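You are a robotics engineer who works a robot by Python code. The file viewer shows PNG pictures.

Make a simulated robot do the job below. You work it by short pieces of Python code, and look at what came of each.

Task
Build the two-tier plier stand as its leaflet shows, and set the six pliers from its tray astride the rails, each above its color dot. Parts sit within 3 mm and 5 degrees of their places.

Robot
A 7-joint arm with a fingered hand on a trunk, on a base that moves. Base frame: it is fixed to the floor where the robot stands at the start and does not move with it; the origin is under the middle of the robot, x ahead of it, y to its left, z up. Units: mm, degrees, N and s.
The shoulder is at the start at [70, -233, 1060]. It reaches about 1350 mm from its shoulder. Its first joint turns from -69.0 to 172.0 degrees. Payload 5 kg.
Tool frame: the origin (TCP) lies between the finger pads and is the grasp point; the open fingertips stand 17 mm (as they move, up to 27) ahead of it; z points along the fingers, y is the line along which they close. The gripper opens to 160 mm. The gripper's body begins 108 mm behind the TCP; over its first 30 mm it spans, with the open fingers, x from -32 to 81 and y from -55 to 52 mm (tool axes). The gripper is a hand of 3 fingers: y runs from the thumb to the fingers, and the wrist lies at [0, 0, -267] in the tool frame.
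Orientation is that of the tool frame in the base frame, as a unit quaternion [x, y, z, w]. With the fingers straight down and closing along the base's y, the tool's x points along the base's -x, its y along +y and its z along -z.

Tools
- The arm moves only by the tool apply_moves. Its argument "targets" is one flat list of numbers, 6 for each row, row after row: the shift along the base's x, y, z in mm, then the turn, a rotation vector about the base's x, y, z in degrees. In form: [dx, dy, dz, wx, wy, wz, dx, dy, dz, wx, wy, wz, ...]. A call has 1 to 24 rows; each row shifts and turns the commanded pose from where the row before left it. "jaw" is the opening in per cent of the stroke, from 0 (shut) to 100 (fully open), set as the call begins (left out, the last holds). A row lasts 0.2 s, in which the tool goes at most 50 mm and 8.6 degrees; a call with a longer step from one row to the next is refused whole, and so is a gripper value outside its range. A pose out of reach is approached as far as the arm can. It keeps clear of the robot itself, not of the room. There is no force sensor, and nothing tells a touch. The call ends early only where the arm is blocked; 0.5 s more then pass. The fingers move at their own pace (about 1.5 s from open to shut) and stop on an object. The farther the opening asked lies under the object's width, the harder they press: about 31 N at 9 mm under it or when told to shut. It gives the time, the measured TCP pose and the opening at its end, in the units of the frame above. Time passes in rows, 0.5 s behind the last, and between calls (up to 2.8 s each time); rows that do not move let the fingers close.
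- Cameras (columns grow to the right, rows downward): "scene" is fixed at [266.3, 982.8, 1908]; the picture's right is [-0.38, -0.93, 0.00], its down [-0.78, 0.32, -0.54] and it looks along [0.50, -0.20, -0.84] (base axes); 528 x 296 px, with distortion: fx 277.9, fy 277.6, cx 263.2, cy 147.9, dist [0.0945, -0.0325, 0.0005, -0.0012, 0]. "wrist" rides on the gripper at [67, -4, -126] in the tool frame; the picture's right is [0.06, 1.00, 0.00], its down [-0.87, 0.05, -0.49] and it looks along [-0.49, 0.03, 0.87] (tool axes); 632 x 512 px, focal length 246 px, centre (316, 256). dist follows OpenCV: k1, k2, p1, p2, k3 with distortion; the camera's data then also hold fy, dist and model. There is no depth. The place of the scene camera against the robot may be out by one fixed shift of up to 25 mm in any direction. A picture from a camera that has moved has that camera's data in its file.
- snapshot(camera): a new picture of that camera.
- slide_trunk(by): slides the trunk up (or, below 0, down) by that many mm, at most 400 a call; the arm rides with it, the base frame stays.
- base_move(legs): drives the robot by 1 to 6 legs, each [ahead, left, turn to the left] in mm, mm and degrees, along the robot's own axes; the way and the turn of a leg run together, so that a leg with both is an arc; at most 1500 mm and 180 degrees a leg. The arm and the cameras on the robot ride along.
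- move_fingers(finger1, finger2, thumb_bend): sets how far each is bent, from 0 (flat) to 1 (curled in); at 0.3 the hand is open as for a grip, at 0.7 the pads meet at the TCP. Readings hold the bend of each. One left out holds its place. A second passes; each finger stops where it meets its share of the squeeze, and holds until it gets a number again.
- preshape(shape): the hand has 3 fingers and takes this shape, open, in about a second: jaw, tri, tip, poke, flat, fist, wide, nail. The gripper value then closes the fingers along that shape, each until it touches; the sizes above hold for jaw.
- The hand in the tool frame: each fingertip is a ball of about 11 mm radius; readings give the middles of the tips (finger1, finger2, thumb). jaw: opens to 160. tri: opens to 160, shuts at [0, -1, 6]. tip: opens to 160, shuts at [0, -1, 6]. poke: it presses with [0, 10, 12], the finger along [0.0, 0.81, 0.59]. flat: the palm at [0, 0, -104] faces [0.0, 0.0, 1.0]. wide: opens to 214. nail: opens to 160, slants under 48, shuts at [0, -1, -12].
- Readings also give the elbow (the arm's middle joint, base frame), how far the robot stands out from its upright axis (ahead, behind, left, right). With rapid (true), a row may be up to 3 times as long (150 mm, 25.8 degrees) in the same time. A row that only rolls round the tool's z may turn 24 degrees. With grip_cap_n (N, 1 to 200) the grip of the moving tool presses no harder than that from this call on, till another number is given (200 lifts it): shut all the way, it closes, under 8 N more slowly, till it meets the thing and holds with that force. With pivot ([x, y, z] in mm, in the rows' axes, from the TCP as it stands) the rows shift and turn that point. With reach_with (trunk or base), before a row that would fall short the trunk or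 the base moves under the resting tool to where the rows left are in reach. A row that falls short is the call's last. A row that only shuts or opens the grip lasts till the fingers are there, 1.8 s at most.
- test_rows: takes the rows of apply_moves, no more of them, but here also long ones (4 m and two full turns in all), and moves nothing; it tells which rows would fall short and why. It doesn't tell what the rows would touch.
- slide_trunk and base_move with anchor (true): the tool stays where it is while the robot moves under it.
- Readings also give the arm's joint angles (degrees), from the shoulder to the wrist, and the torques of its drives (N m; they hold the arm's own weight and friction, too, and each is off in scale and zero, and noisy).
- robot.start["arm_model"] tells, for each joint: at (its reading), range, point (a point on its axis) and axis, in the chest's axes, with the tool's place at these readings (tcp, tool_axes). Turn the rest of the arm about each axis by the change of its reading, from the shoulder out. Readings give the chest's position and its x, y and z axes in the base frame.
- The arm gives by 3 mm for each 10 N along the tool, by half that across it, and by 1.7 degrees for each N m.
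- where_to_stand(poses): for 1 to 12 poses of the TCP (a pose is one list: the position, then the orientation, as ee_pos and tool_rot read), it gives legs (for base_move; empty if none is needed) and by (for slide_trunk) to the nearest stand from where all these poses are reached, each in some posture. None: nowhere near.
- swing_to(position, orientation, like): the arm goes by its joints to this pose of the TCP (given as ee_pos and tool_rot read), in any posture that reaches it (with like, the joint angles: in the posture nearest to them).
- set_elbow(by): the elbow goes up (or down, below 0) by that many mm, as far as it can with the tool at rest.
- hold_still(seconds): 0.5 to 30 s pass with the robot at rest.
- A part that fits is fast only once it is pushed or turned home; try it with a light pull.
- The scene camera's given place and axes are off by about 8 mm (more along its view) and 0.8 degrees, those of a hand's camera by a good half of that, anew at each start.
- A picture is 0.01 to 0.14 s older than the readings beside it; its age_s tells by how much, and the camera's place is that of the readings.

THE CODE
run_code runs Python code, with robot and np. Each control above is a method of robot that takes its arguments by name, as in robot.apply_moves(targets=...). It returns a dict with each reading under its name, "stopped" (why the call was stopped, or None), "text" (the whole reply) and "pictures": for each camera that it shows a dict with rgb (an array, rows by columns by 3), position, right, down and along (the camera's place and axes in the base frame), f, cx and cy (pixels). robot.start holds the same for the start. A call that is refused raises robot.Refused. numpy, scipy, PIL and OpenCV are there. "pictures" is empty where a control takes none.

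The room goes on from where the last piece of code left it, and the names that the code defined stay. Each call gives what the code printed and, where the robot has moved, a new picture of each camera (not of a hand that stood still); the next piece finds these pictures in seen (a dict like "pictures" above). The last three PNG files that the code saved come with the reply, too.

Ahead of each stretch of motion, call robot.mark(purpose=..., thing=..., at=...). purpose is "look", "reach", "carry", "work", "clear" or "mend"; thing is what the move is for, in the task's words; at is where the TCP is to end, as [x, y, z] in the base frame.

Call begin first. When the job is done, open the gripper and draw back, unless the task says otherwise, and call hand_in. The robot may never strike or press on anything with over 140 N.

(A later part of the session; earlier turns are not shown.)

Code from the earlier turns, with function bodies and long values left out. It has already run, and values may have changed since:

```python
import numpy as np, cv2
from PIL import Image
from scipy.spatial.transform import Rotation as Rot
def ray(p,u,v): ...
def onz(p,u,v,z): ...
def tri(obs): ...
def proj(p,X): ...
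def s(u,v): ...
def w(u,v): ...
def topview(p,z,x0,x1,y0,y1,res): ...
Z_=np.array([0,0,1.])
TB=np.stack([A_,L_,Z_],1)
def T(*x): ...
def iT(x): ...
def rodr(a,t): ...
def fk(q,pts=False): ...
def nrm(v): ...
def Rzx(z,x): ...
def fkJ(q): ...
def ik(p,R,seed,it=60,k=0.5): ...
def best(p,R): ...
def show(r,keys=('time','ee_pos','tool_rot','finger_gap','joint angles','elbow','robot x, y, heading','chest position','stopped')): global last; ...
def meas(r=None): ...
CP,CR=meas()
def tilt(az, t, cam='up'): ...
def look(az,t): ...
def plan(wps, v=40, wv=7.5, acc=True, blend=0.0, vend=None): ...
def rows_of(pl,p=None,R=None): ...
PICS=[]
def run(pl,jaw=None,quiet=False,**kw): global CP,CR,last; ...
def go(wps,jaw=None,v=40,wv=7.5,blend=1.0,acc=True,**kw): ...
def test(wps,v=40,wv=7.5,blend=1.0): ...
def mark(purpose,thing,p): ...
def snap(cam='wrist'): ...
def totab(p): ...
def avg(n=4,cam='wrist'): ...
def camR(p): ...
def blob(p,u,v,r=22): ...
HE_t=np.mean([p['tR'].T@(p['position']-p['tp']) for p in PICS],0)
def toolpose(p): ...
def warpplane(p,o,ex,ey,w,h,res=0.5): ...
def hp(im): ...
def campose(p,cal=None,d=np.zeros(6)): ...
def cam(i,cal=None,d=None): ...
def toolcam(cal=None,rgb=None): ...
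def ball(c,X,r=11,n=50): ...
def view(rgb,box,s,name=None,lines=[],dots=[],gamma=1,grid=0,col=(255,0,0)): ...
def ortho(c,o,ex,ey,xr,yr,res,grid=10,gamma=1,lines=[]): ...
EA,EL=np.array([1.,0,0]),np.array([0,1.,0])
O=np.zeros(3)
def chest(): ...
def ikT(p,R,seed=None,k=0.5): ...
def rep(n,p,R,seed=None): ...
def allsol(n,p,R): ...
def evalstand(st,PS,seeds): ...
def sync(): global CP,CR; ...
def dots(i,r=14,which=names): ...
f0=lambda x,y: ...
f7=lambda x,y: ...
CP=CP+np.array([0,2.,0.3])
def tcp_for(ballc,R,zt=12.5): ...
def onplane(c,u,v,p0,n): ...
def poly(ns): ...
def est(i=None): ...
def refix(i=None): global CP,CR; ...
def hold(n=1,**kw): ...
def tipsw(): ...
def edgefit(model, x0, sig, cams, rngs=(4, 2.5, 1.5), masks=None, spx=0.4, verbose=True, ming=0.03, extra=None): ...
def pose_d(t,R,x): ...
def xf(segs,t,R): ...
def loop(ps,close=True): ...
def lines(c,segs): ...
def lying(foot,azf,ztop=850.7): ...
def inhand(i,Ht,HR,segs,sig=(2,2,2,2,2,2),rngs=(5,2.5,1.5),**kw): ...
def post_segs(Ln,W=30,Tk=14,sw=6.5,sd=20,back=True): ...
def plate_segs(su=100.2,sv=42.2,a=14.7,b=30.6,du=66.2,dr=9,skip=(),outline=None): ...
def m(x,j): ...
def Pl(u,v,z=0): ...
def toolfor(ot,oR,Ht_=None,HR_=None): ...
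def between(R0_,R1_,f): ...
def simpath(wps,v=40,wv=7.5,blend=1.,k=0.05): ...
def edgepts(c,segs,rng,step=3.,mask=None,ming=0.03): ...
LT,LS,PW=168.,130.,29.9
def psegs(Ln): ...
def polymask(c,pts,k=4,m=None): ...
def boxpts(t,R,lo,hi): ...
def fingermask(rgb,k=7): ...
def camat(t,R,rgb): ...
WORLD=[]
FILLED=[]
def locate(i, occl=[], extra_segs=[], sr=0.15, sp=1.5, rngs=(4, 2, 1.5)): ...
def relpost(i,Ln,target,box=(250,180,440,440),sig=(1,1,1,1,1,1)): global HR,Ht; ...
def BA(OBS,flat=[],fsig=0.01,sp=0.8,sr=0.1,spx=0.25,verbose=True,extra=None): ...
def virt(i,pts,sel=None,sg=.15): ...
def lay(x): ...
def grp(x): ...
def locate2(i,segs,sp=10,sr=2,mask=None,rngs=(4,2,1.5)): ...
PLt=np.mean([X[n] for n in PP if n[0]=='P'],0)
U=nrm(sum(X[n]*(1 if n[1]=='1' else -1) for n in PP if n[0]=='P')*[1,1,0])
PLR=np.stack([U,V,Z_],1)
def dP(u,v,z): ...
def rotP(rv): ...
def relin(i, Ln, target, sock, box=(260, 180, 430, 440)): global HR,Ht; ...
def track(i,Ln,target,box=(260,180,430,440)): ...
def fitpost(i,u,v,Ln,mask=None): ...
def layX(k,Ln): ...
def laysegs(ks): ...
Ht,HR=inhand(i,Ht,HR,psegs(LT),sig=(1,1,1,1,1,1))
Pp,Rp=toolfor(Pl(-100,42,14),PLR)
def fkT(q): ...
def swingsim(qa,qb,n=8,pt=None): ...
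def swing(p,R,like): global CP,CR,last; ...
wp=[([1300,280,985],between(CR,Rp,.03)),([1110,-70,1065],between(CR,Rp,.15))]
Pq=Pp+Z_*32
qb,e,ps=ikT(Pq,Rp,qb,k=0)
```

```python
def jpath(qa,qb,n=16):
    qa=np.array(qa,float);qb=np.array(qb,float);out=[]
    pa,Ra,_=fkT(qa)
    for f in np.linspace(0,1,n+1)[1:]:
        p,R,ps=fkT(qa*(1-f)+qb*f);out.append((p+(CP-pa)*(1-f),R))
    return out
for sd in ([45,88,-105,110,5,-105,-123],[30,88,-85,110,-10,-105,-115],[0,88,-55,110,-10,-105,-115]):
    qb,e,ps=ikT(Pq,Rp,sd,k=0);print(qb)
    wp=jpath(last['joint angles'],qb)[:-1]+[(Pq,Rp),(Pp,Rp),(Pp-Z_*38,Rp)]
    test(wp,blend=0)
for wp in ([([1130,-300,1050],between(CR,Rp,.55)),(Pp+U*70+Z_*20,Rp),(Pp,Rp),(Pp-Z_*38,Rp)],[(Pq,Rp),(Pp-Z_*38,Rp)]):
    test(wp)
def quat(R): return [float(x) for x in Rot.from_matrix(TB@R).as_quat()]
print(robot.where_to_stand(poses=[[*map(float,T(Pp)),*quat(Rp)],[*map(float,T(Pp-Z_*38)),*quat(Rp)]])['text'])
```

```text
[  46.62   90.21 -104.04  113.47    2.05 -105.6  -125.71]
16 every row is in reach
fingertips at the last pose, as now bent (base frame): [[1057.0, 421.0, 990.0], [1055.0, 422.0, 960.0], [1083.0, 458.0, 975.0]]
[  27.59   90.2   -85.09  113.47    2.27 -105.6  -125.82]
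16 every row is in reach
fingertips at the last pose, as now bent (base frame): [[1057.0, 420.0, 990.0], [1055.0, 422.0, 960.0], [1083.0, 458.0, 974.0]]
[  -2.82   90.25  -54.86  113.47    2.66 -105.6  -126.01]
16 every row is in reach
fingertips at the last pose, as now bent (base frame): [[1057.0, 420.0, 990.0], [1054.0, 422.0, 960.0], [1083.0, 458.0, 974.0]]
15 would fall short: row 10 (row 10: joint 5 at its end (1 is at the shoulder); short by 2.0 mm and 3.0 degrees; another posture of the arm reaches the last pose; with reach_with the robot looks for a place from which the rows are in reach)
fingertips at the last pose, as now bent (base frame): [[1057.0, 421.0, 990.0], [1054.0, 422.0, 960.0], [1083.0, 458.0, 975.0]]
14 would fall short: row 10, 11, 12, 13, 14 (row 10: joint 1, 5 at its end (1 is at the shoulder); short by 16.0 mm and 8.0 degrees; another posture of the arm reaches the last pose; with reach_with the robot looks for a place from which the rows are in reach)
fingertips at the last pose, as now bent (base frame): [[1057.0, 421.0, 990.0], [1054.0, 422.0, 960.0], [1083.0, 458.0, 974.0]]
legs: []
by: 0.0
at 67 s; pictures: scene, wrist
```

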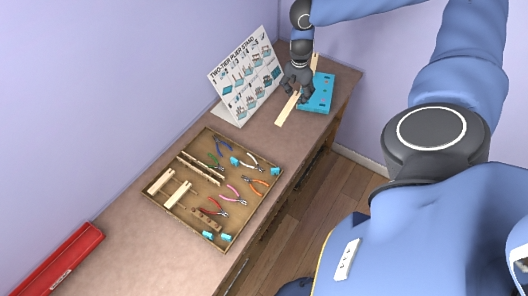

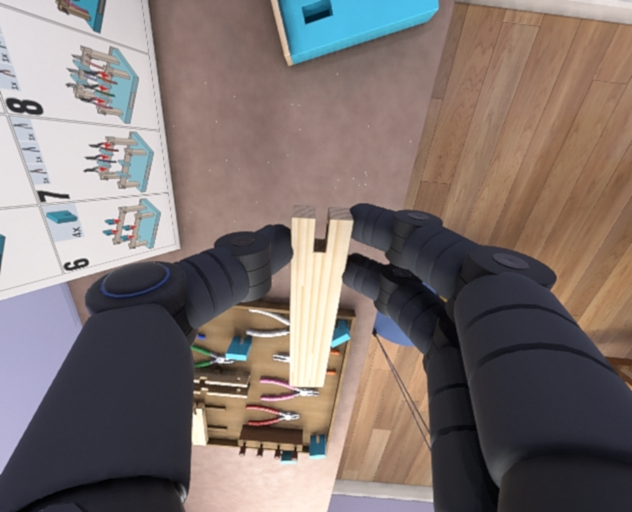

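```python
qb,e,ps=ikT(Pq,Rp,[45,88,-105,110,5,-105,-123],k=0)
wp=jpath(last['joint angles'],qb)[:-1]+[(Pq,Rp),(Pp+Z_*4,Rp)]
go(wp,v=30,wv=6,blend=.5);print(last['elbow'])
p=avg(3);ot,oR=relpost(len(PICS)-1,LT,Pl(-100,42),box=(230,170,450,470))
```

```text
t 71.3 pos [1129.73 -241.04 1016.3 ] err [0.86 0.95 0.1 ] rot err [-0.5   0.07 -0.07] gap 27.2 q [43.4, 87.9, -102.8, 111.1, 2.0, -105.9, -123.7] stopped None
[811.0, 311.5, 1475.2]
pic 22
fit [-0.3  -0.54  0.25 -0.45  0.43 -1.12] sd [0.12 0.08 0.16 0.03 0.08 0.41] n 148 med 0.11
 in hand [-146.65   -0.91   23.7 ] [-133.53    1.47 -118.69]
fit [-0.09  0.1  -0.03  0.04 -0.    0.08] sd [0.42 0.21 0.5  0.1  0.13 0.06] n 94 med 0.17
foot rel. target [-0.64 -0.06 18.19] rot [-0.65  0.06 -1.04]
at 71 s; pictures: scene, wrist, a.png
```

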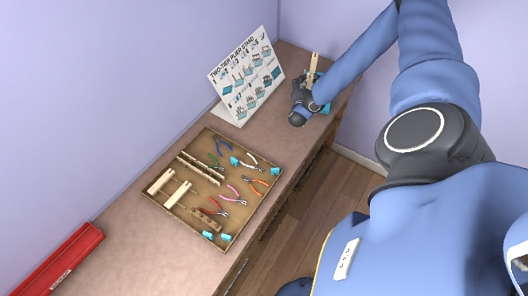

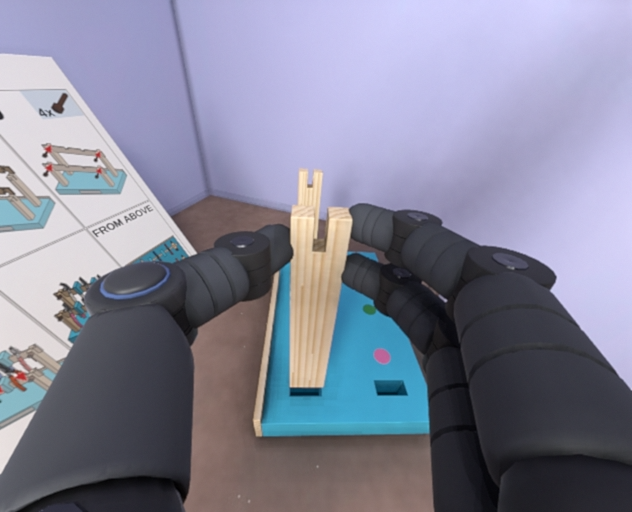

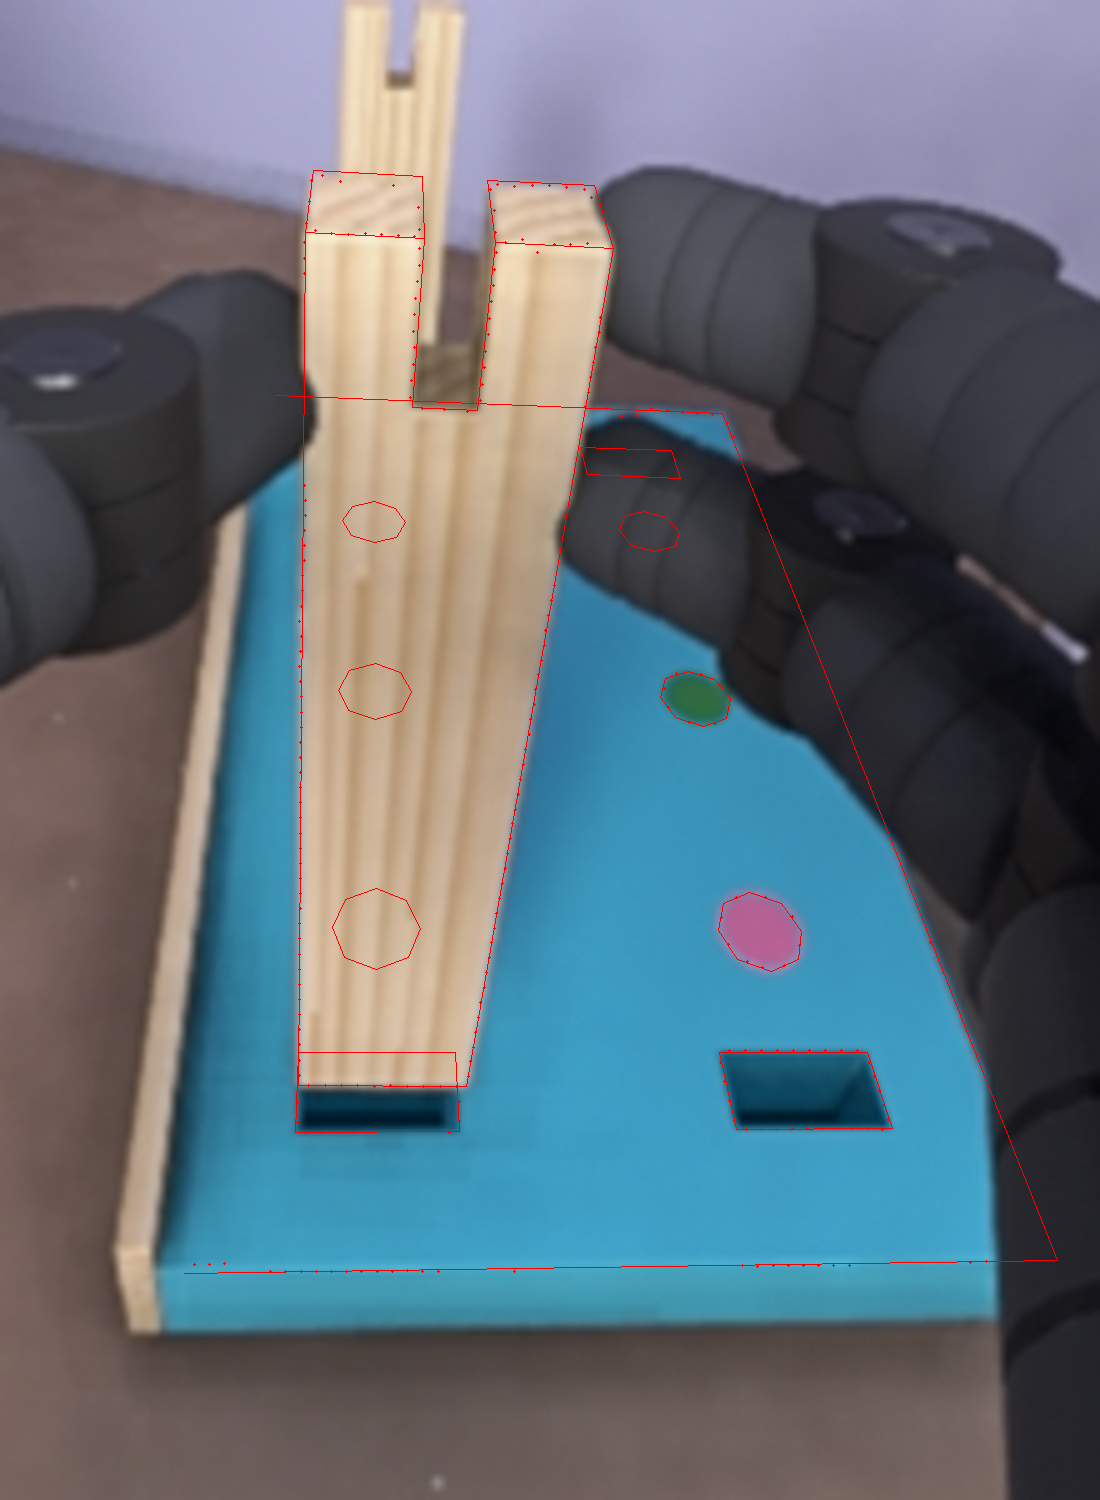

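```python
refix()
Pp,Rp=toolfor(Pl(-100,42,3),rotP([0,0,-.4])@PLR)
go([(Pp,Rp)],v=8)
p=avg(4);ot,oR=relpost(len(PICS)-1,LT,Pl(-100,42),box=(250,340,430,440),sig=(.5,.5,.5,.3,.3,.4))
```

```text
refix [ 0.52  1.56 -0.1 ] [-0.42  0.08  0.08]
t 72.5 pos [1126.91 -242.14 1000.8 ] err [-1.03 -0.69 -0.11] rot err [ 0.12  0.25 -0.13] gap 27.2 q [44.4, 86.4, -105.6, 109.3, 1.9, -105.0, -121.3] stopped None
pic 23
fit [-0.02 -0.03  0.06 -0.01 -0.02 -0.18] sd [0.12 0.07 0.15 0.03 0.08 0.3 ] n 146 med 0.12
 in hand [-146.6    -0.89   23.68] [-133.64    1.28 -118.75]
fit [ 0.36  0.09 -0.16 -0.12  0.1   0.38] sd [0.41 0.25 0.53 0.12 0.13 0.07] n 81 med 0.14
foot rel. target [ 0.05 -1.73  3.46] rot [-0.39  0.12 -0.37]
at 72 s; pictures: scene, wrist, a.png
```

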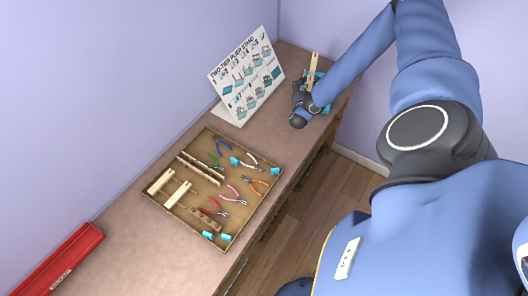

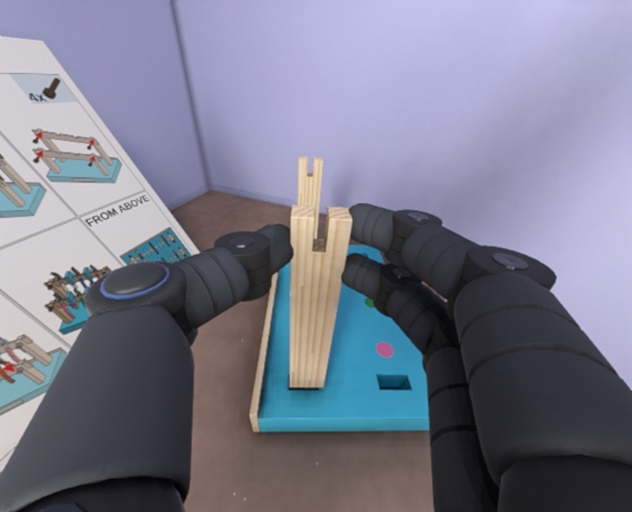

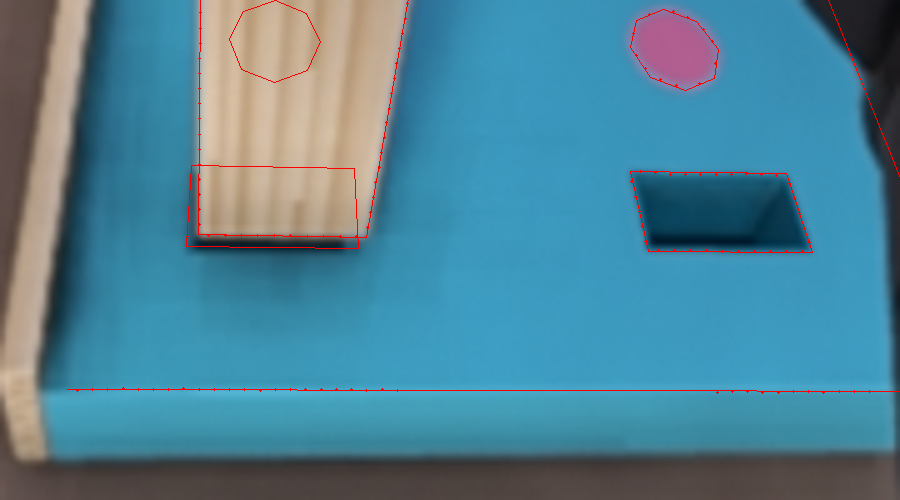

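```python
run([(CP+dP(0,1.7,-1),CR),(CP+dP(0,1.7,-1.8),CR)])
p=avg(4);ot,oR=relpost(len(PICS)-1,LT,Pl(-100,42),box=(250,340,430,440),sig=(.1,.1,.1,.05,.05,.1))
```

```text
t 73.0 pos [1128.52 -240.33 1000.6 ] err [-1.02  0.54  1.49] rot err [ 0.3   0.28 -0.05] gap 27.2 q [44.3, 86.3, -105.4, 109.2, 2.2, -105.0, -121.7] stopped None
pic 24
fit [ 0.05  0.01 -0.    0.01 -0.01 -0.01] sd [0.07 0.05 0.07 0.02 0.04 0.1 ] n 149 med 0.14
 in hand [-146.6    -0.9    23.72] [-133.65    1.26 -118.75]
fit [-0.4  -0.51 -2.43 -0.2   0.01  0.22] sd [0.43 0.25 0.59 0.12 0.13 0.07] n 90 med 0.2
foot rel. target [-0.05 -0.19  0.39] rot [-0.3   0.14 -0.53]
at 73 s; pictures: scene, wrist, a.png
```

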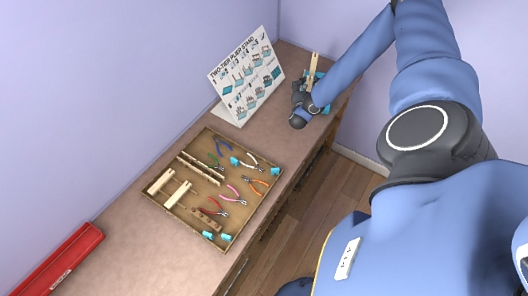

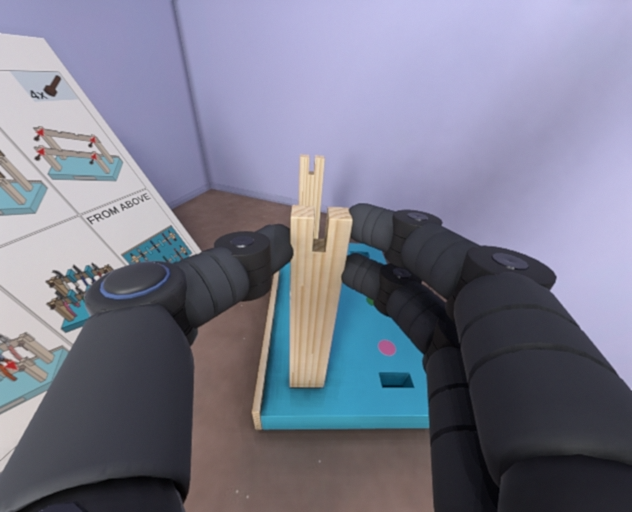

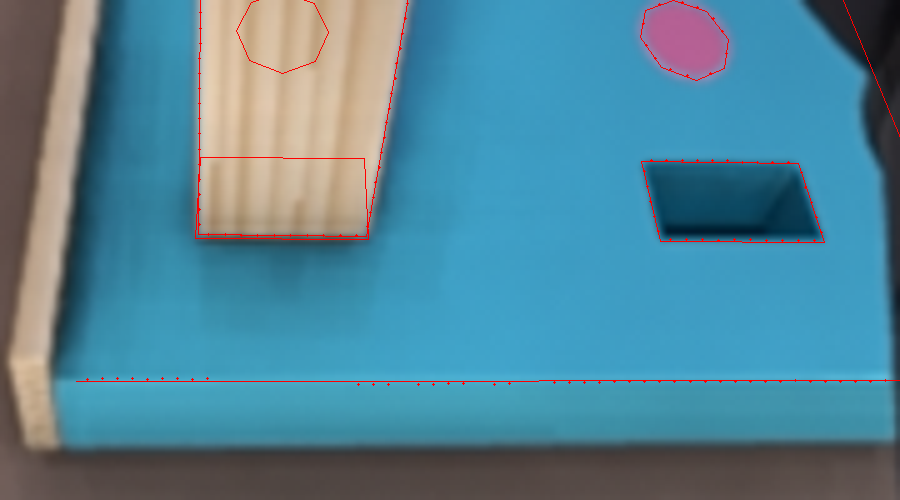

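```python
def plate_segs(su=100.2,sv=42.2,a=14.7,b=30.6,du=66.2,dr=9,skip=(),outline=None):
    s_=[]
    for iu in(-1,1):
        for iv in(-1,1):
            if (iu,iv) in skip: continue
            s_+=loop([(iu*su+p*a/2,iv*sv+q*b/2,0) for p,q in[(-1,-1),(1,-1),(1,1),(-1,1)]])
    for u in(-du,0,du):
        for v in(-sv,sv):
            k=dr/np.cos(np.pi/8)*.997;s_+=loop([(u+k*np.cos(t),v+k*np.sin(t),0.15) for t in np.arange(8)*np.pi/4])
    if outline: s_+=[((outline[0],-outline[1],0),(outline[0],outline[2]-5,0))]
    return s_
for i in (22,23,24):
    t,R=locate(i,[boxpts(Ht,HR,(-7,-15,0),(7,15,LT))],sp=.8,sr=.12);print(i,(t+R@Ht-Pl(-100,42))@PLR,(PICS[i]['tp']-t),(toolpose(PICS[i])[0]-t))
view(PICS[24]['rgb'],(275,365,340,405),14,'a.png',gamma=.7)
```

```text
fit [-0.03  0.42  0.37  0.02 -0.01 -0.01] sd [0.34 0.24 0.44 0.09 0.1  0.07] n 65 med 0.15
22 [-0.81  0.08 18.66] [ 0.28 -0.93 -0.21] [ 0.03 -0.42 -0.37]
fit [ 0.32 -0.63  0.39 -0.01 -0.07 -0.06] sd [0.34 0.34 0.56 0.1  0.1  0.08] n 53 med 0.16
23 [ 0.63 -1.55  3.99] [-0.43  0.69 -1.07] [-0.32  0.63 -0.39]
fit [ 0.05  0.26 -0.14 -0.01 -0.01  0.03] sd [0.35 0.33 0.54 0.1  0.11 0.11] n 47 med 0.07
24 [-1.08  0.71  2.66] [-0.54  0.49  0.05] [-0.05 -0.26  0.14]
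at 73 s; pictures: a.png
```

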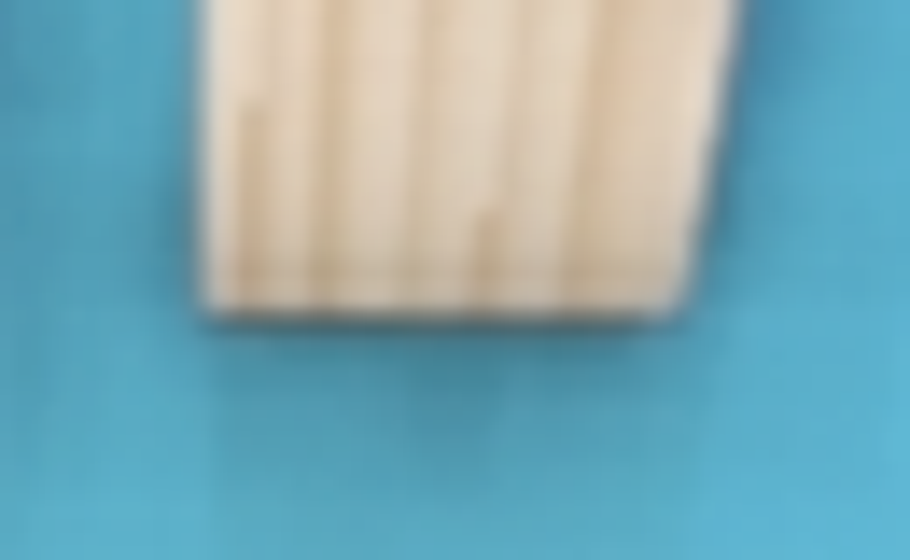

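```python
def strip_segs(vi,vo,h,ue,zb,near=False):
    s_=[((-ue,vo,h),(ue,vo,h)),((-ue,vi,h),(ue,vi,h)),((ue,vi,h),(ue,vo,h))]
    if near: s_+=[((-ue,vo,h),(-ue,vo,zb)),((-ue,vi,0),(-ue,vi,zb)),((-ue,vo,zb),(-ue,-80,zb))]
    return s_
for i in (4,5,6,18): locate(i,sp=.8,sr=.12)
ids=(4,5,6,18)
SD_=edgefit(lambda x,j:xf(strip_segs(*x,near=ids[j]==6),PLt,PLR),[80,86,10,130,-28],[2,2,4,1,4],[cam(i) for i in ids],masks=[fingermask(PICS[i]['rgb']) for i in ids],rngs=(3,2,1.5))
Image.fromarray(np.hstack([view(PICS[i]['rgb'],b,4,lines=lines(cam(i),xf(strip_segs(*SD_,near=True),PLt,PLR))) for i,b in[(5,(350,100,480,370)),(6,(220,150,330,420)),(24,(230,200,330,470))]])).save('a.png')
for i in (22,23,24):
    t,R=locate(i,[boxpts(Ht,HR,(-7,-15,0),(7,15,LT))],extra_segs=xf(strip_segs(*SD_,near=True),PLt,PLR),sp=.8,sr=.12);print(i,(t+R@Ht-Pl(-100,42))@PLR,(PICS[i]['tp']-t),(toolpose(PICS[i])[0]-t))
```

```text
fit [ 0.18  0.27 -0.61 -0.1  -0.03  0.04] sd [0.12 0.12 0.11 0.05 0.06 0.02] n 305 med 0.11
fit [-0.01 -0.32  0.05 -0.1   0.01 -0.09] sd [0.17 0.09 0.17 0.05 0.09 0.03] n 191 med 0.1
fit [-0.41  0.32 -0.27 -0.02  0.03 -0.06] sd [0.4  0.27 0.56 0.06 0.09 0.07] n 112 med 0.1
fit [ 0.33  0.28 -0.43 -0.03 -0.04  0.07] sd [0.24 0.19 0.21 0.09 0.09 0.06] n 90 med 0.11
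fit [ 80.25  85.96   7.42 130.18 -26.6 ] sd [0.04 0.04 0.09 0.28 0.57] n 641 med 0.08
fit [-0.23  0.48  0.42  0.05 -0.04  0.18] sd [0.29 0.21 0.23 0.07 0.09 0.04] n 226 med 0.1
22 [-1.    0.03 18.7 ] [ 0.49 -0.99 -0.25] [ 0.23 -0.48 -0.42]
fit [ 0.22 -0.32  0.6  -0.01 -0.08  0.1 ] sd [0.28 0.26 0.21 0.09 0.09 0.04] n 207 med 0.1
23 [ 0.31 -1.49  4.2 ] [-0.34  0.37 -1.28] [-0.22  0.32 -0.6 ]
fit [-0.23 -0.03 -0.79 -0.1  -0.09  0.05] sd [0.27 0.22 0.22 0.08 0.09 0.04] n 204 med 0.1
24 [-0.62  0.47  2.02] [-0.26  0.78  0.69] [0.23 0.03 0.79]
at 73 s; pictures: a.png
```

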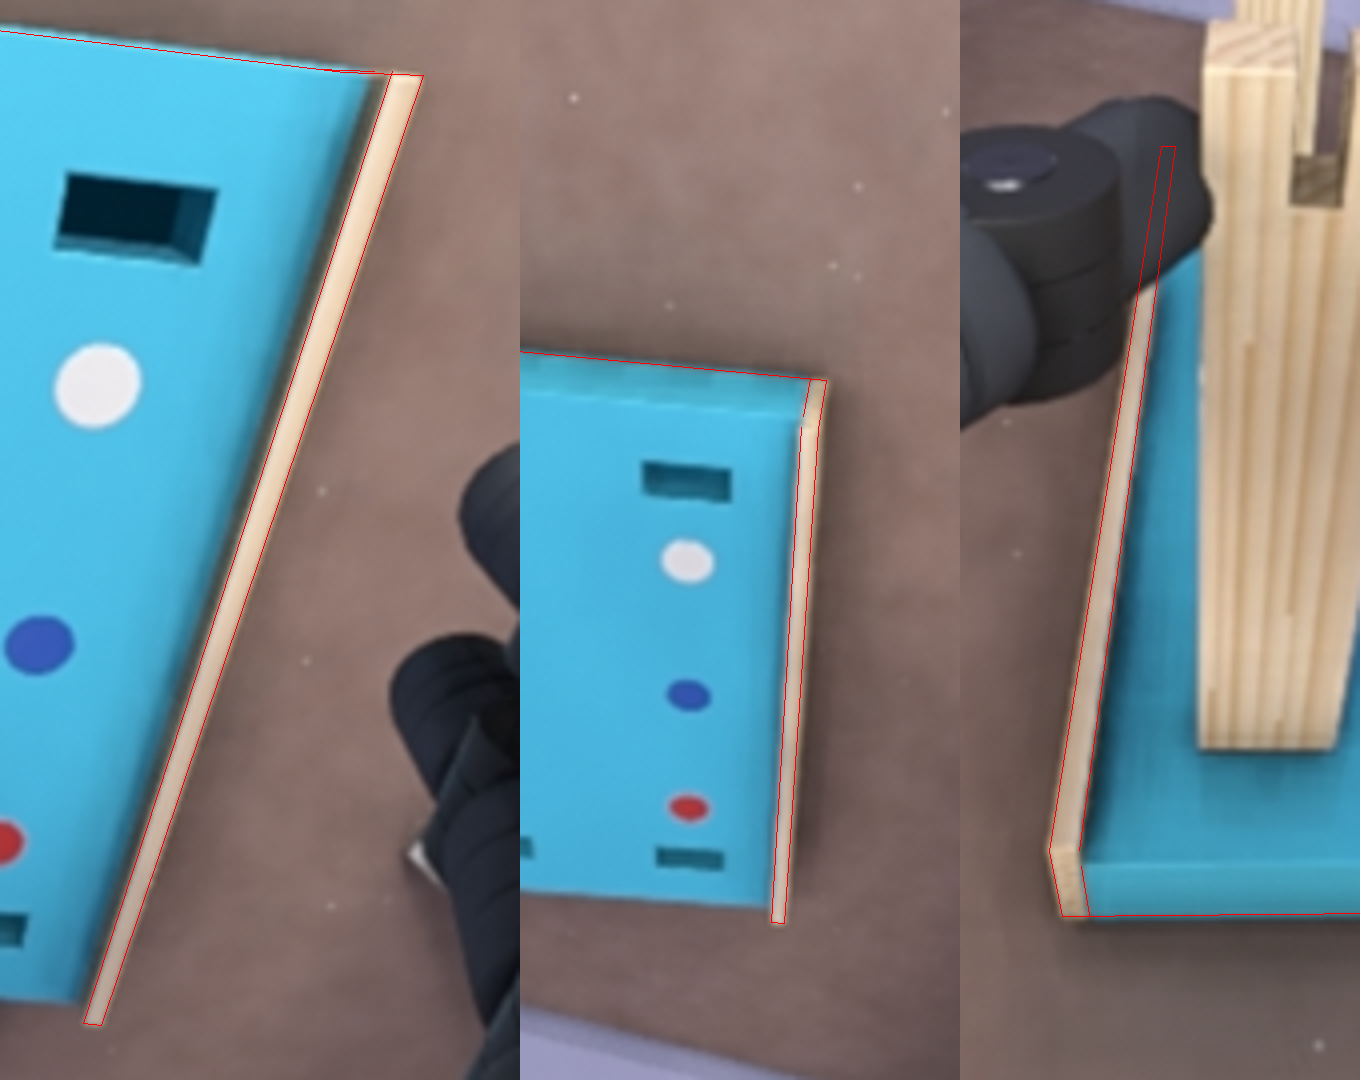

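```python
_locate=locate
def locate(i,occl=[],extra_segs=[],sr=.12,sp=.8,rngs=(3,2,1.5),near=None):
    t,R=toolpose(PICS[i]);u=(t+R@HE_t-PLt)@U
    return _locate(i,occl,extra_segs+xf(strip_segs(*SD_,near=(u<-165) if near is None else near),PLt,PLR),sr,sp,rngs)
c0=CP.copy()
run([(c0+dP(.55,-.4,z),CR) for z in(-.5,-1.3,-3,-5)])
p=avg(3);ot,oR=track(len(PICS)-1,LT,Pl(-100,42))
```

```text
t 74.1 pos [1128.13 -242.49  995.  ] err [-1.22 -0.96  0.89] rot err [ 0.24  0.24 -0.24] gap 27.2 q [44.0, 85.8, -105.5, 108.6, 2.3, -104.8, -121.4] stopped None
pic 25
fit [ 0.02 -0.18  0.49  0.04  0.    0.12] sd [0.27 0.2  0.21 0.08 0.09 0.04] n 199 med 0.08
foot rel. target [ 0.42 -0.04 -3.2 ] rot [-0.18  0.26 -0.68] top slip y,z [ 0.   -0.03] torq [12.68, 35.61, 8.22, 3.34, 1.51, -1.75, 0.14]
at 74 s; pictures: scene, wrist, a.png
```

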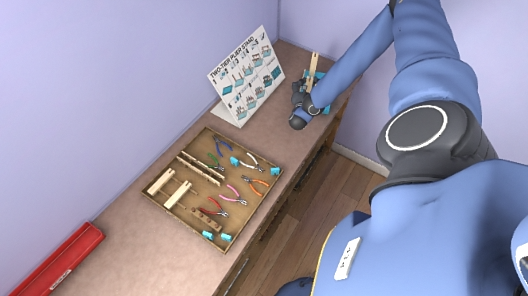

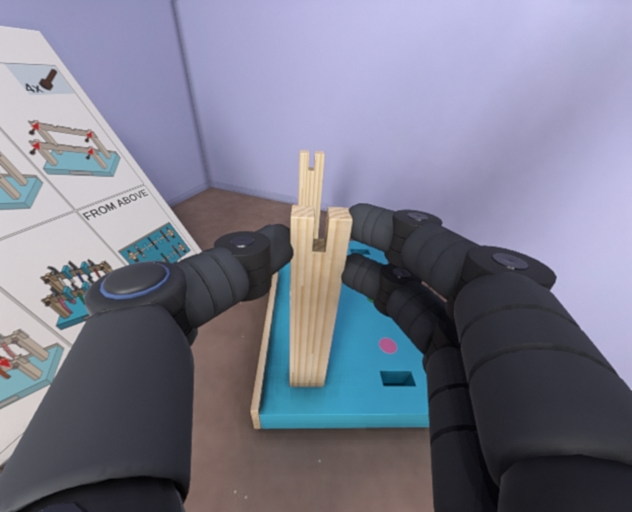

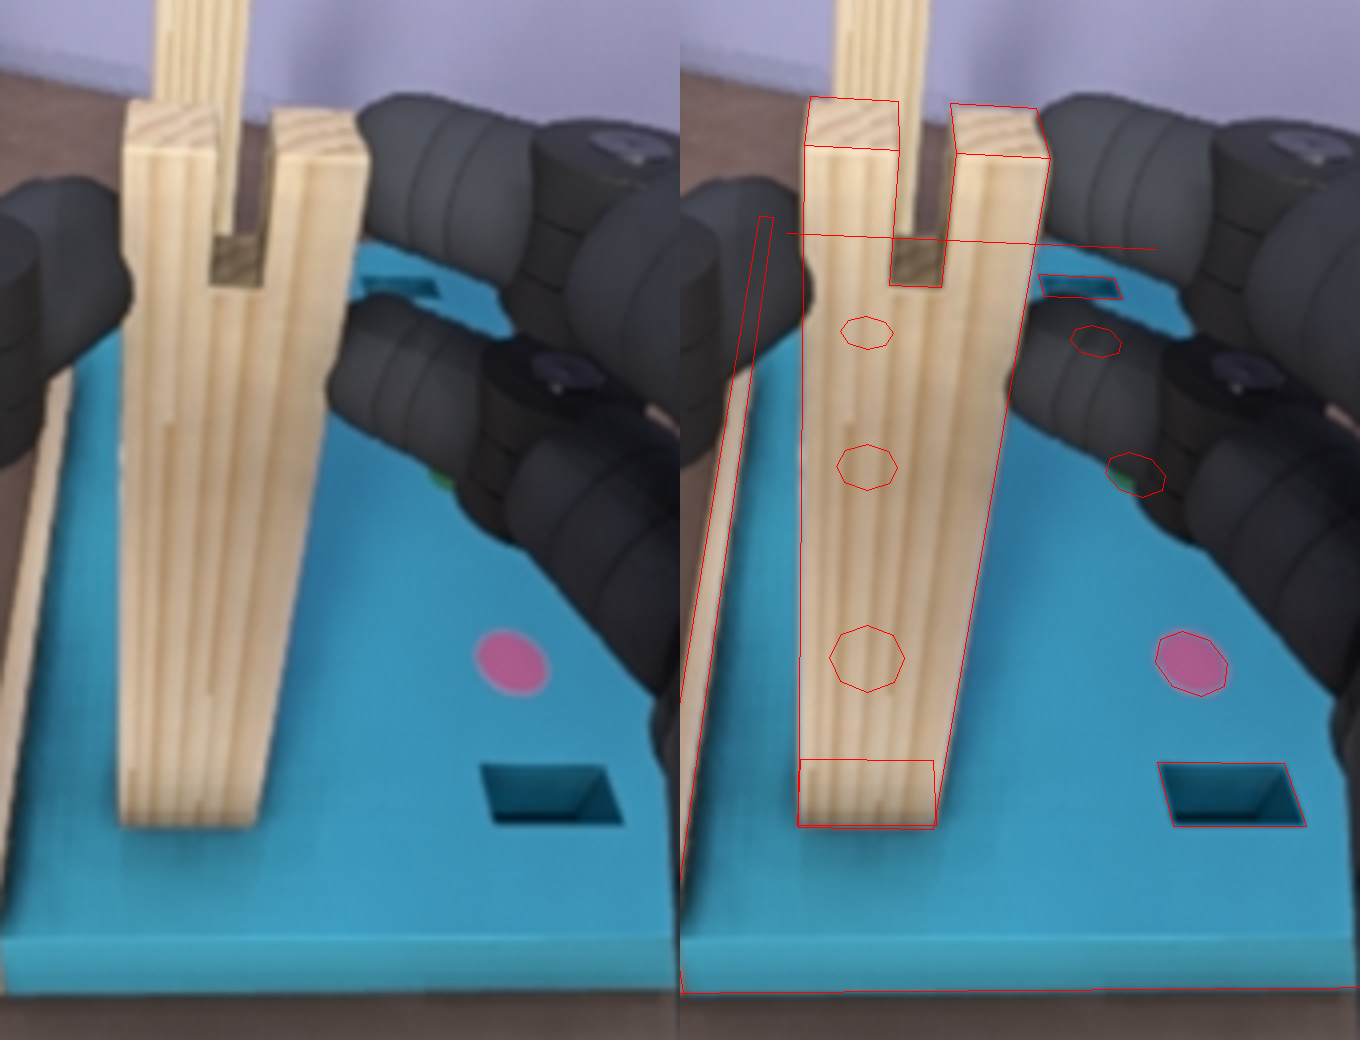

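```python
go([(CP+dP(-.2,0,-23.5),CR)],v=6)
p=avg(3);ot,oR=track(len(PICS)-1,LT,Pl(-100,42))
# tray back wall height from earlier pictures
view(PICS[20]['rgb'],(40,0,300,400),3.5,'b.png',grid=20,gamma=.7);view(PICS[21]['rgb'],(120,0,300,360),3.5,'c.png',grid=20,gamma=.7)
```

```text
t 75.6 pos [1129.56 -241.65  973.5 ] err [ 0.27 -0.32  2.89] rot err [ 0.    0.28 -0.38] gap 27.2 q [42.5, 83.8, -105.6, 106.2, 3.7, -104.5, -121.2] stopped None
pic 26
fit [ 0.01  0.11 -0.85  0.07 -0.09  0.11] sd [0.24 0.21 0.23 0.09 0.09 0.04] n 181 med 0.11
foot rel. target [  0.95   0.52 -24.71] rot [-0.19  0.07 -0.8 ] top slip y,z [0.01 0.22] torq [10.53, 31.44, 8.03, 2.81, 1.39, -0.37, 0.18]
at 76 s; pictures: scene, wrist, a.png, b.png, c.png
```

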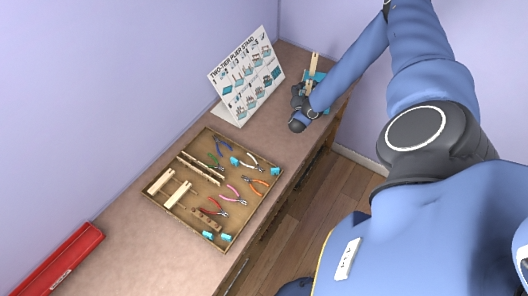

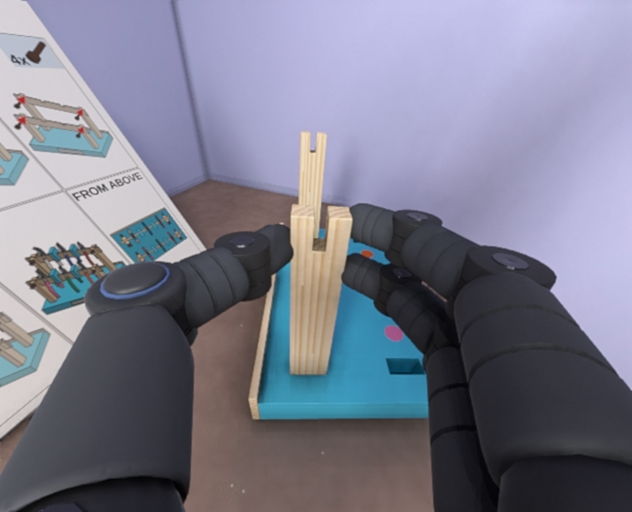

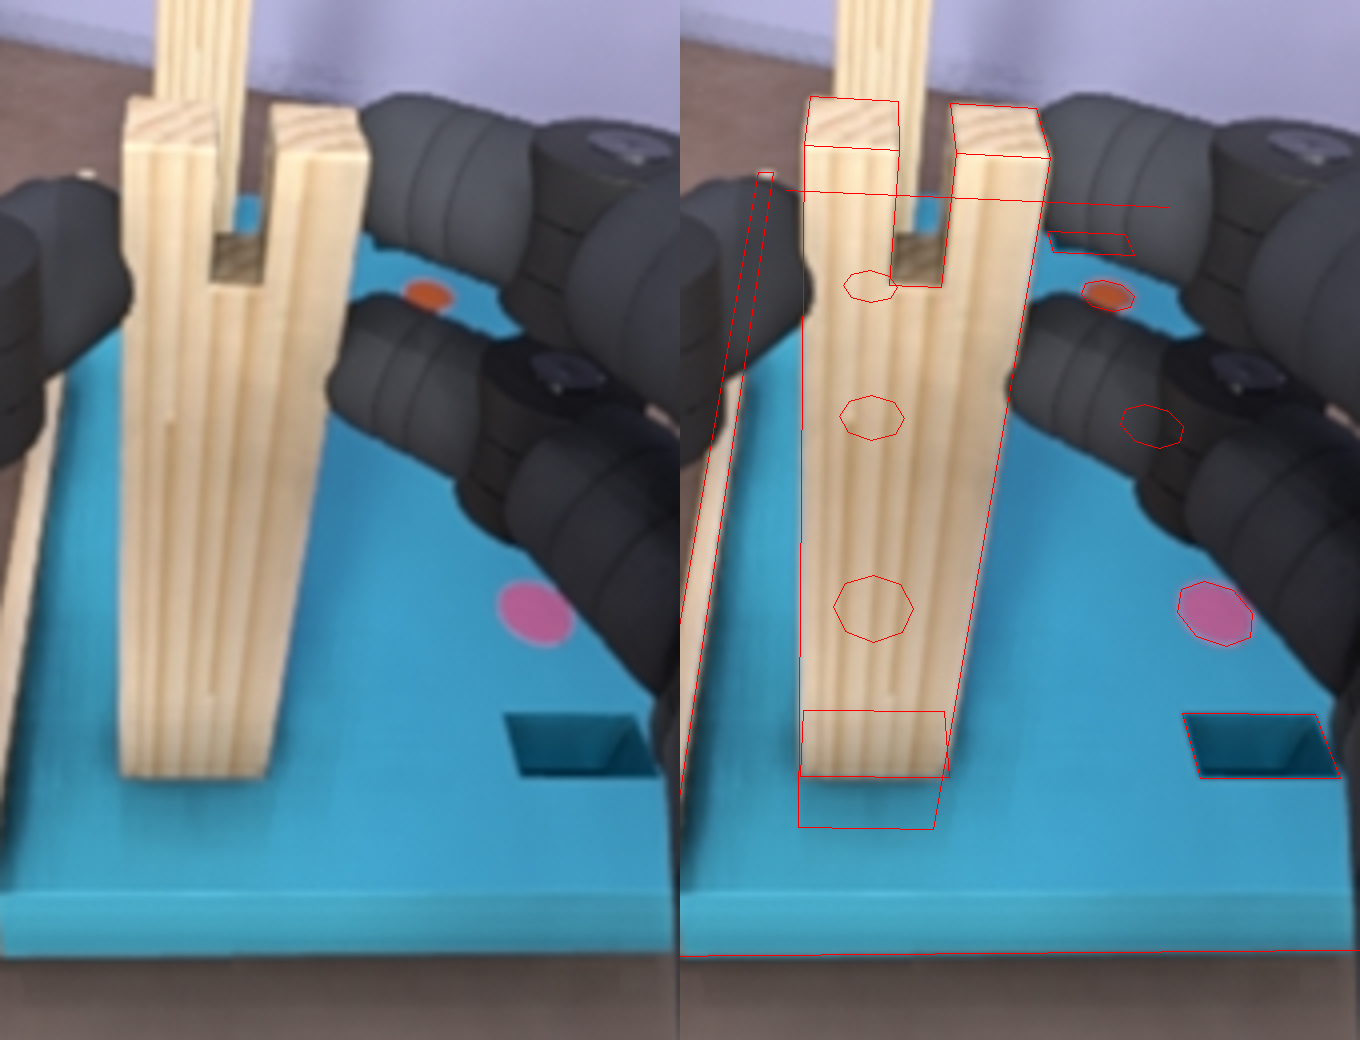

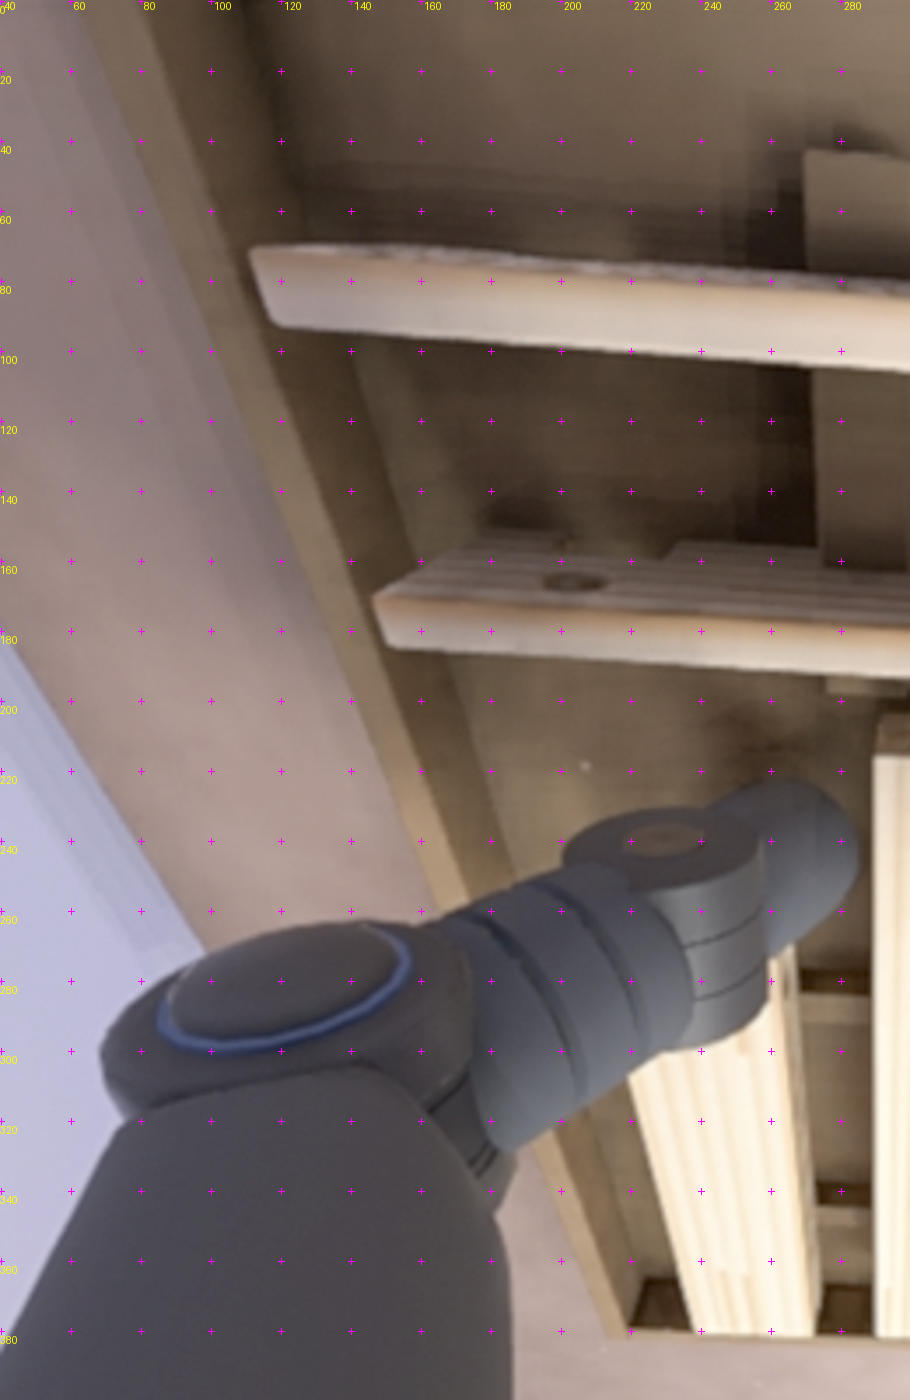

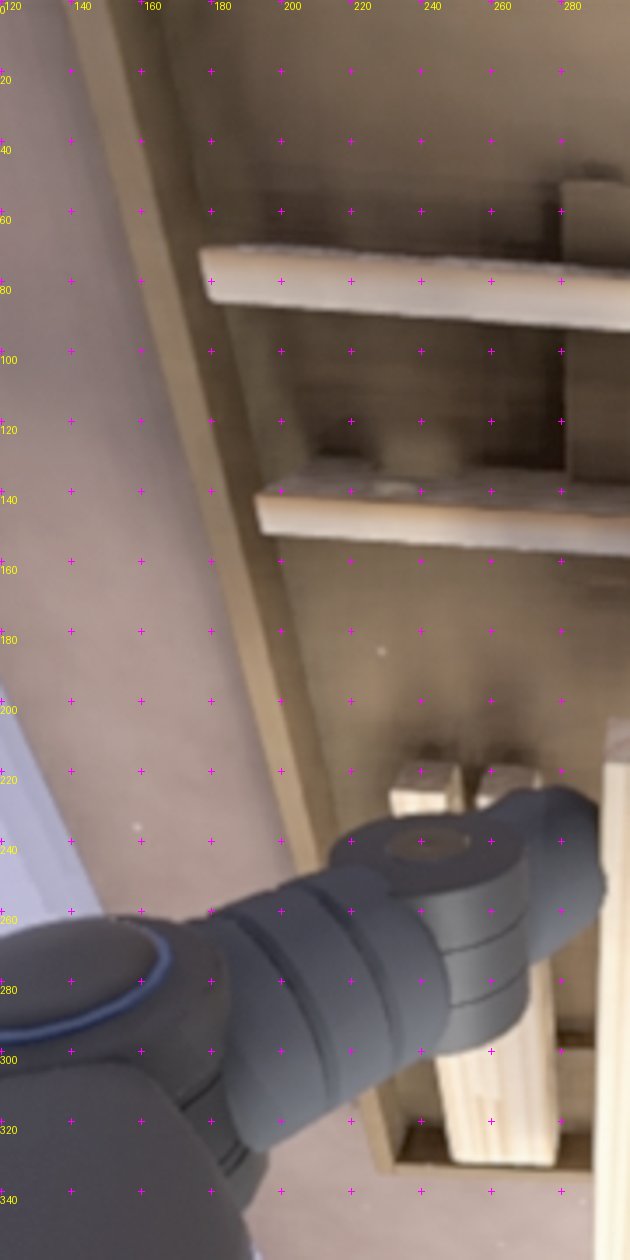

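```python
c=cam(20)
print(onz(c,165.2,183,826.2),onz(c,223,365,826.2))
for uv in[(148.1,183),(219,377)]:
    b=onz(c,165.2,183,826.2);print(onplane(c,*uv,b,EA))
print(tri([(cam(20),40+628/3.5-.5,1328/3.5-.5),(cam(21),120+394/3.5-.5,1163/3.5-.5)]))
print(tri([(cam(20),40+585/3.5-.5,766/3.5-.5),(cam(21),120+381/3.5-.5,651/3.5-.5)]))
print(tri([(cam(20),40+373/3.5-.5,596/3.5-.5),(cam(21),120+255/3.5-.5,495/3.5-.5)]))
Image.fromarray(ortho(cam(21),np.array([0,0,840.]),-EL,EA,(-560,-290),(1360,1490),.22,gamma=.7)).save('a.png')
```

```text
[1467.07  361.71  826.2 ] [1469.27  548.86  826.2 ]
[1467.07  356.58  839.59]
[1467.07  541.86  841.58]
(array([1468.43,  545.45,  841.58]), [0.6, 0.6])
(array([1452.25,  385.09,  820.9 ]), [0.3, 0.3])
(array([1459.45,  346.78,  848.84]), [0.0, 0.0])
at 76 s; pictures: a.png
```

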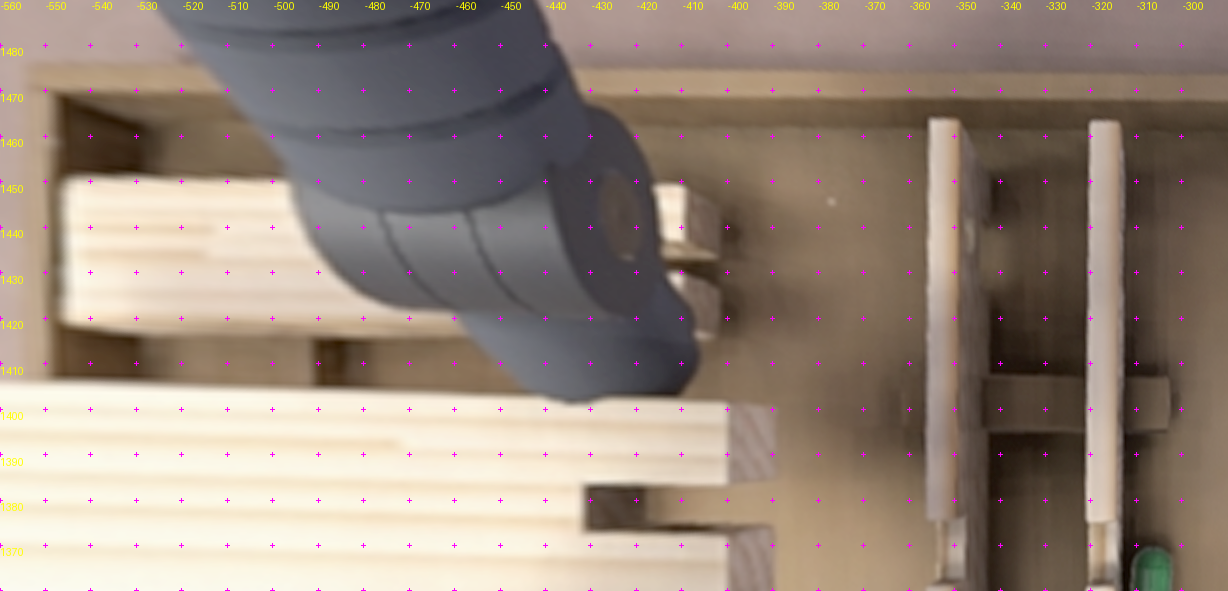

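```python
def hand_spheres(gap,gap_t=None):
    S=[];y=gap/2+11;f=(y-33)/57
    def chain(ps,rs):
        for (a,b,ra_,rb) in zip(ps[:-1],ps[1:],rs[:-1],rs[1:]):
            for s_ in np.linspace(0,1,5): S.append((*(np.array(a)*(1-s_)+np.array(b)*s_),ra_*(1-s_)+rb*s_))
    for x in(15,-15): chain([(x,y,6),(x,48.5+32.5*f,-19-6*f),(x,58+9.4*f,-58-4*f),(x,45,-100)],[11,12.5,15,15])
    chain([(0,-y-1,4.5),(0,-45-36*f,-23-4.5*f),(0,-65-3*f,-59-2*f),(0,-42,-100)],[11,13,17,17])
    for x in(-20,20):
        for yy in(-42,-21,0,21,42):
            for z in(-119,-137,-152): S.append((x,yy,z,15))
    for yy in(-15,7):
        for x in(48,66): S.append((x,yy,-124,16))
    for z in(-180,-200,-220): S.append((0,0,z,42))
    for z in(-245,-267): S.append((0,0,z,50))
    return np.array(S)
BOX={}
def addbox(n,t,R,lo,hi): lo=np.array(lo,float);hi=np.array(hi,float);BOX[n]=(np.array(t,float)+R@(lo+hi)/2,R,(hi-lo)/2)
I3=np.eye(3)
addbox('table',O,I3,(975,-640,780),(1520,1200,822.5));addbox('backwall',O,I3,(1522,-900,0),(1600,1500,2500));addbox('rightwall',O,I3,(0,-750,0),(1600,-645,2500))
addbox('plate',PLt,PLR,(-130,-80,-27),(130,80,0));addbox('strip',PLt,PLR,(-130,80,-27),(130,86,8))
ey_=nrm([152,0,255]);addbox('leaflet',[1314,0,822],np.stack([np.cross(EL,ey_),EL,ey_],1),(0,-390,0),(6,45,305))
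addbox('tray',O,I3,(1025,130,822),(1473,551,841))
addbox('bR',Pl(100,42),PLR,(-7,-15,0),(7,15,144));addbox('bL',Pl(-100,42),PLR,(-7,-15,0),(7,15,144))
def sdf(Pts,b):
    q=np.abs((Pts-b[0])@b[1])-b[2];return np.linalg.norm(np.maximum(q,0),axis=1)+np.minimum(q.max(1),0)
def clear(poses,gap,held=None,skip=(),arm=False,verbose=True):
    S=hand_spheres(gap);nh=len(S)
    if held is not None: S=np.vstack([S,held])
    out={}
    for k,(p,R) in enumerate(poses):
        Pts=p+S[:,:3]@R.T
        for n,b in BOX.items():
            if n in skip: continue
            d=sdf(Pts,b)-S[:,3];j=d.argmin()
            if n not in out or d[j]<out[n][0]: out[n]=(round(float(d[j]),1),k,'held' if j>=nh else S[j,:3].round().tolist())
    o={n:v for n,v in out.items() if v[0]<40}
    if verbose: print('clear',len(poses),o)
    return o
def held_box(t,R,lo,hi,r=4,step=10):
    ax=[np.linspace(a+r*(b-a>2*r),b-r*(b-a>2*r),max(2,int((b-a)/step)+1)) for a,b in zip(lo,hi)]
    G=np.array(np.meshgrid(*ax)).reshape(3,-1).T;return np.c_[t+G@R.T,np.full(len(G),r)]
def dense(wps,blend=1.): return plan(wps,10,2,False,blend*4)
FILLED.append((-1,1));WORLD.append(boxpts(Pl(-100,42),PLR,(-7,-15,0),(7,15,144)))
refix()
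up=(CP+Z_*62-U*8,CR)
qa,e,_=ikT(*up,k=0);qb=[62.6,102,-80.6,120.3,-73.6,-10.2,-60.4]
def jp(qa,qb,pa,pb,n=16):
    # joint-linear path, shifted so that it starts at pa and ends at pb
    qa=np.array(qa,float);qb=np.array(qb,float);a=fkT(qa)[0];b=fkT(qb)[0];out=[]
    for f in np.linspace(0,1,n+1)[1:]:
        p,R,_=fkT(qa*(1-f)+qb*f);out.append((p+(pa-a)*(1-f)+((pb-b)*f if pb is not None else 0),R))
    return out
Rg=look(89.4,8);Pg=tcp_for([1331.0,457,841],Rg,5.5)
qb=ikT([1130,-20,1050],between(Rg,CR,.12),qb,k=0)[0]
wp=[up]+jp(qa,qb,up[0],None)+[([1290,330,950],Rg),(Pg-Rg[:,2]*32,Rg)]
clear(dense(wp),42);test(wp)
```

```text
refix [ 0.02 -0.86  2.55] [ 0.03  0.2  -0.21]
clear 105 {'table': (36.6, 104, [15.0, 32.0, 6.0]), 'tray': (18.1, 104, [15.0, 32.0, 6.0]), 'bL': (1.6, 9, [-15.0, 32.0, 6.0])}
29 every row is in reach
fingertips at the last pose, as now bent (base frame): [[827.0, 1103.0, 870.0], [811.0, 1128.0, 873.0], [857.0, 1141.0, 873.0]]
at 76 s; pictures: scene, wrist
```

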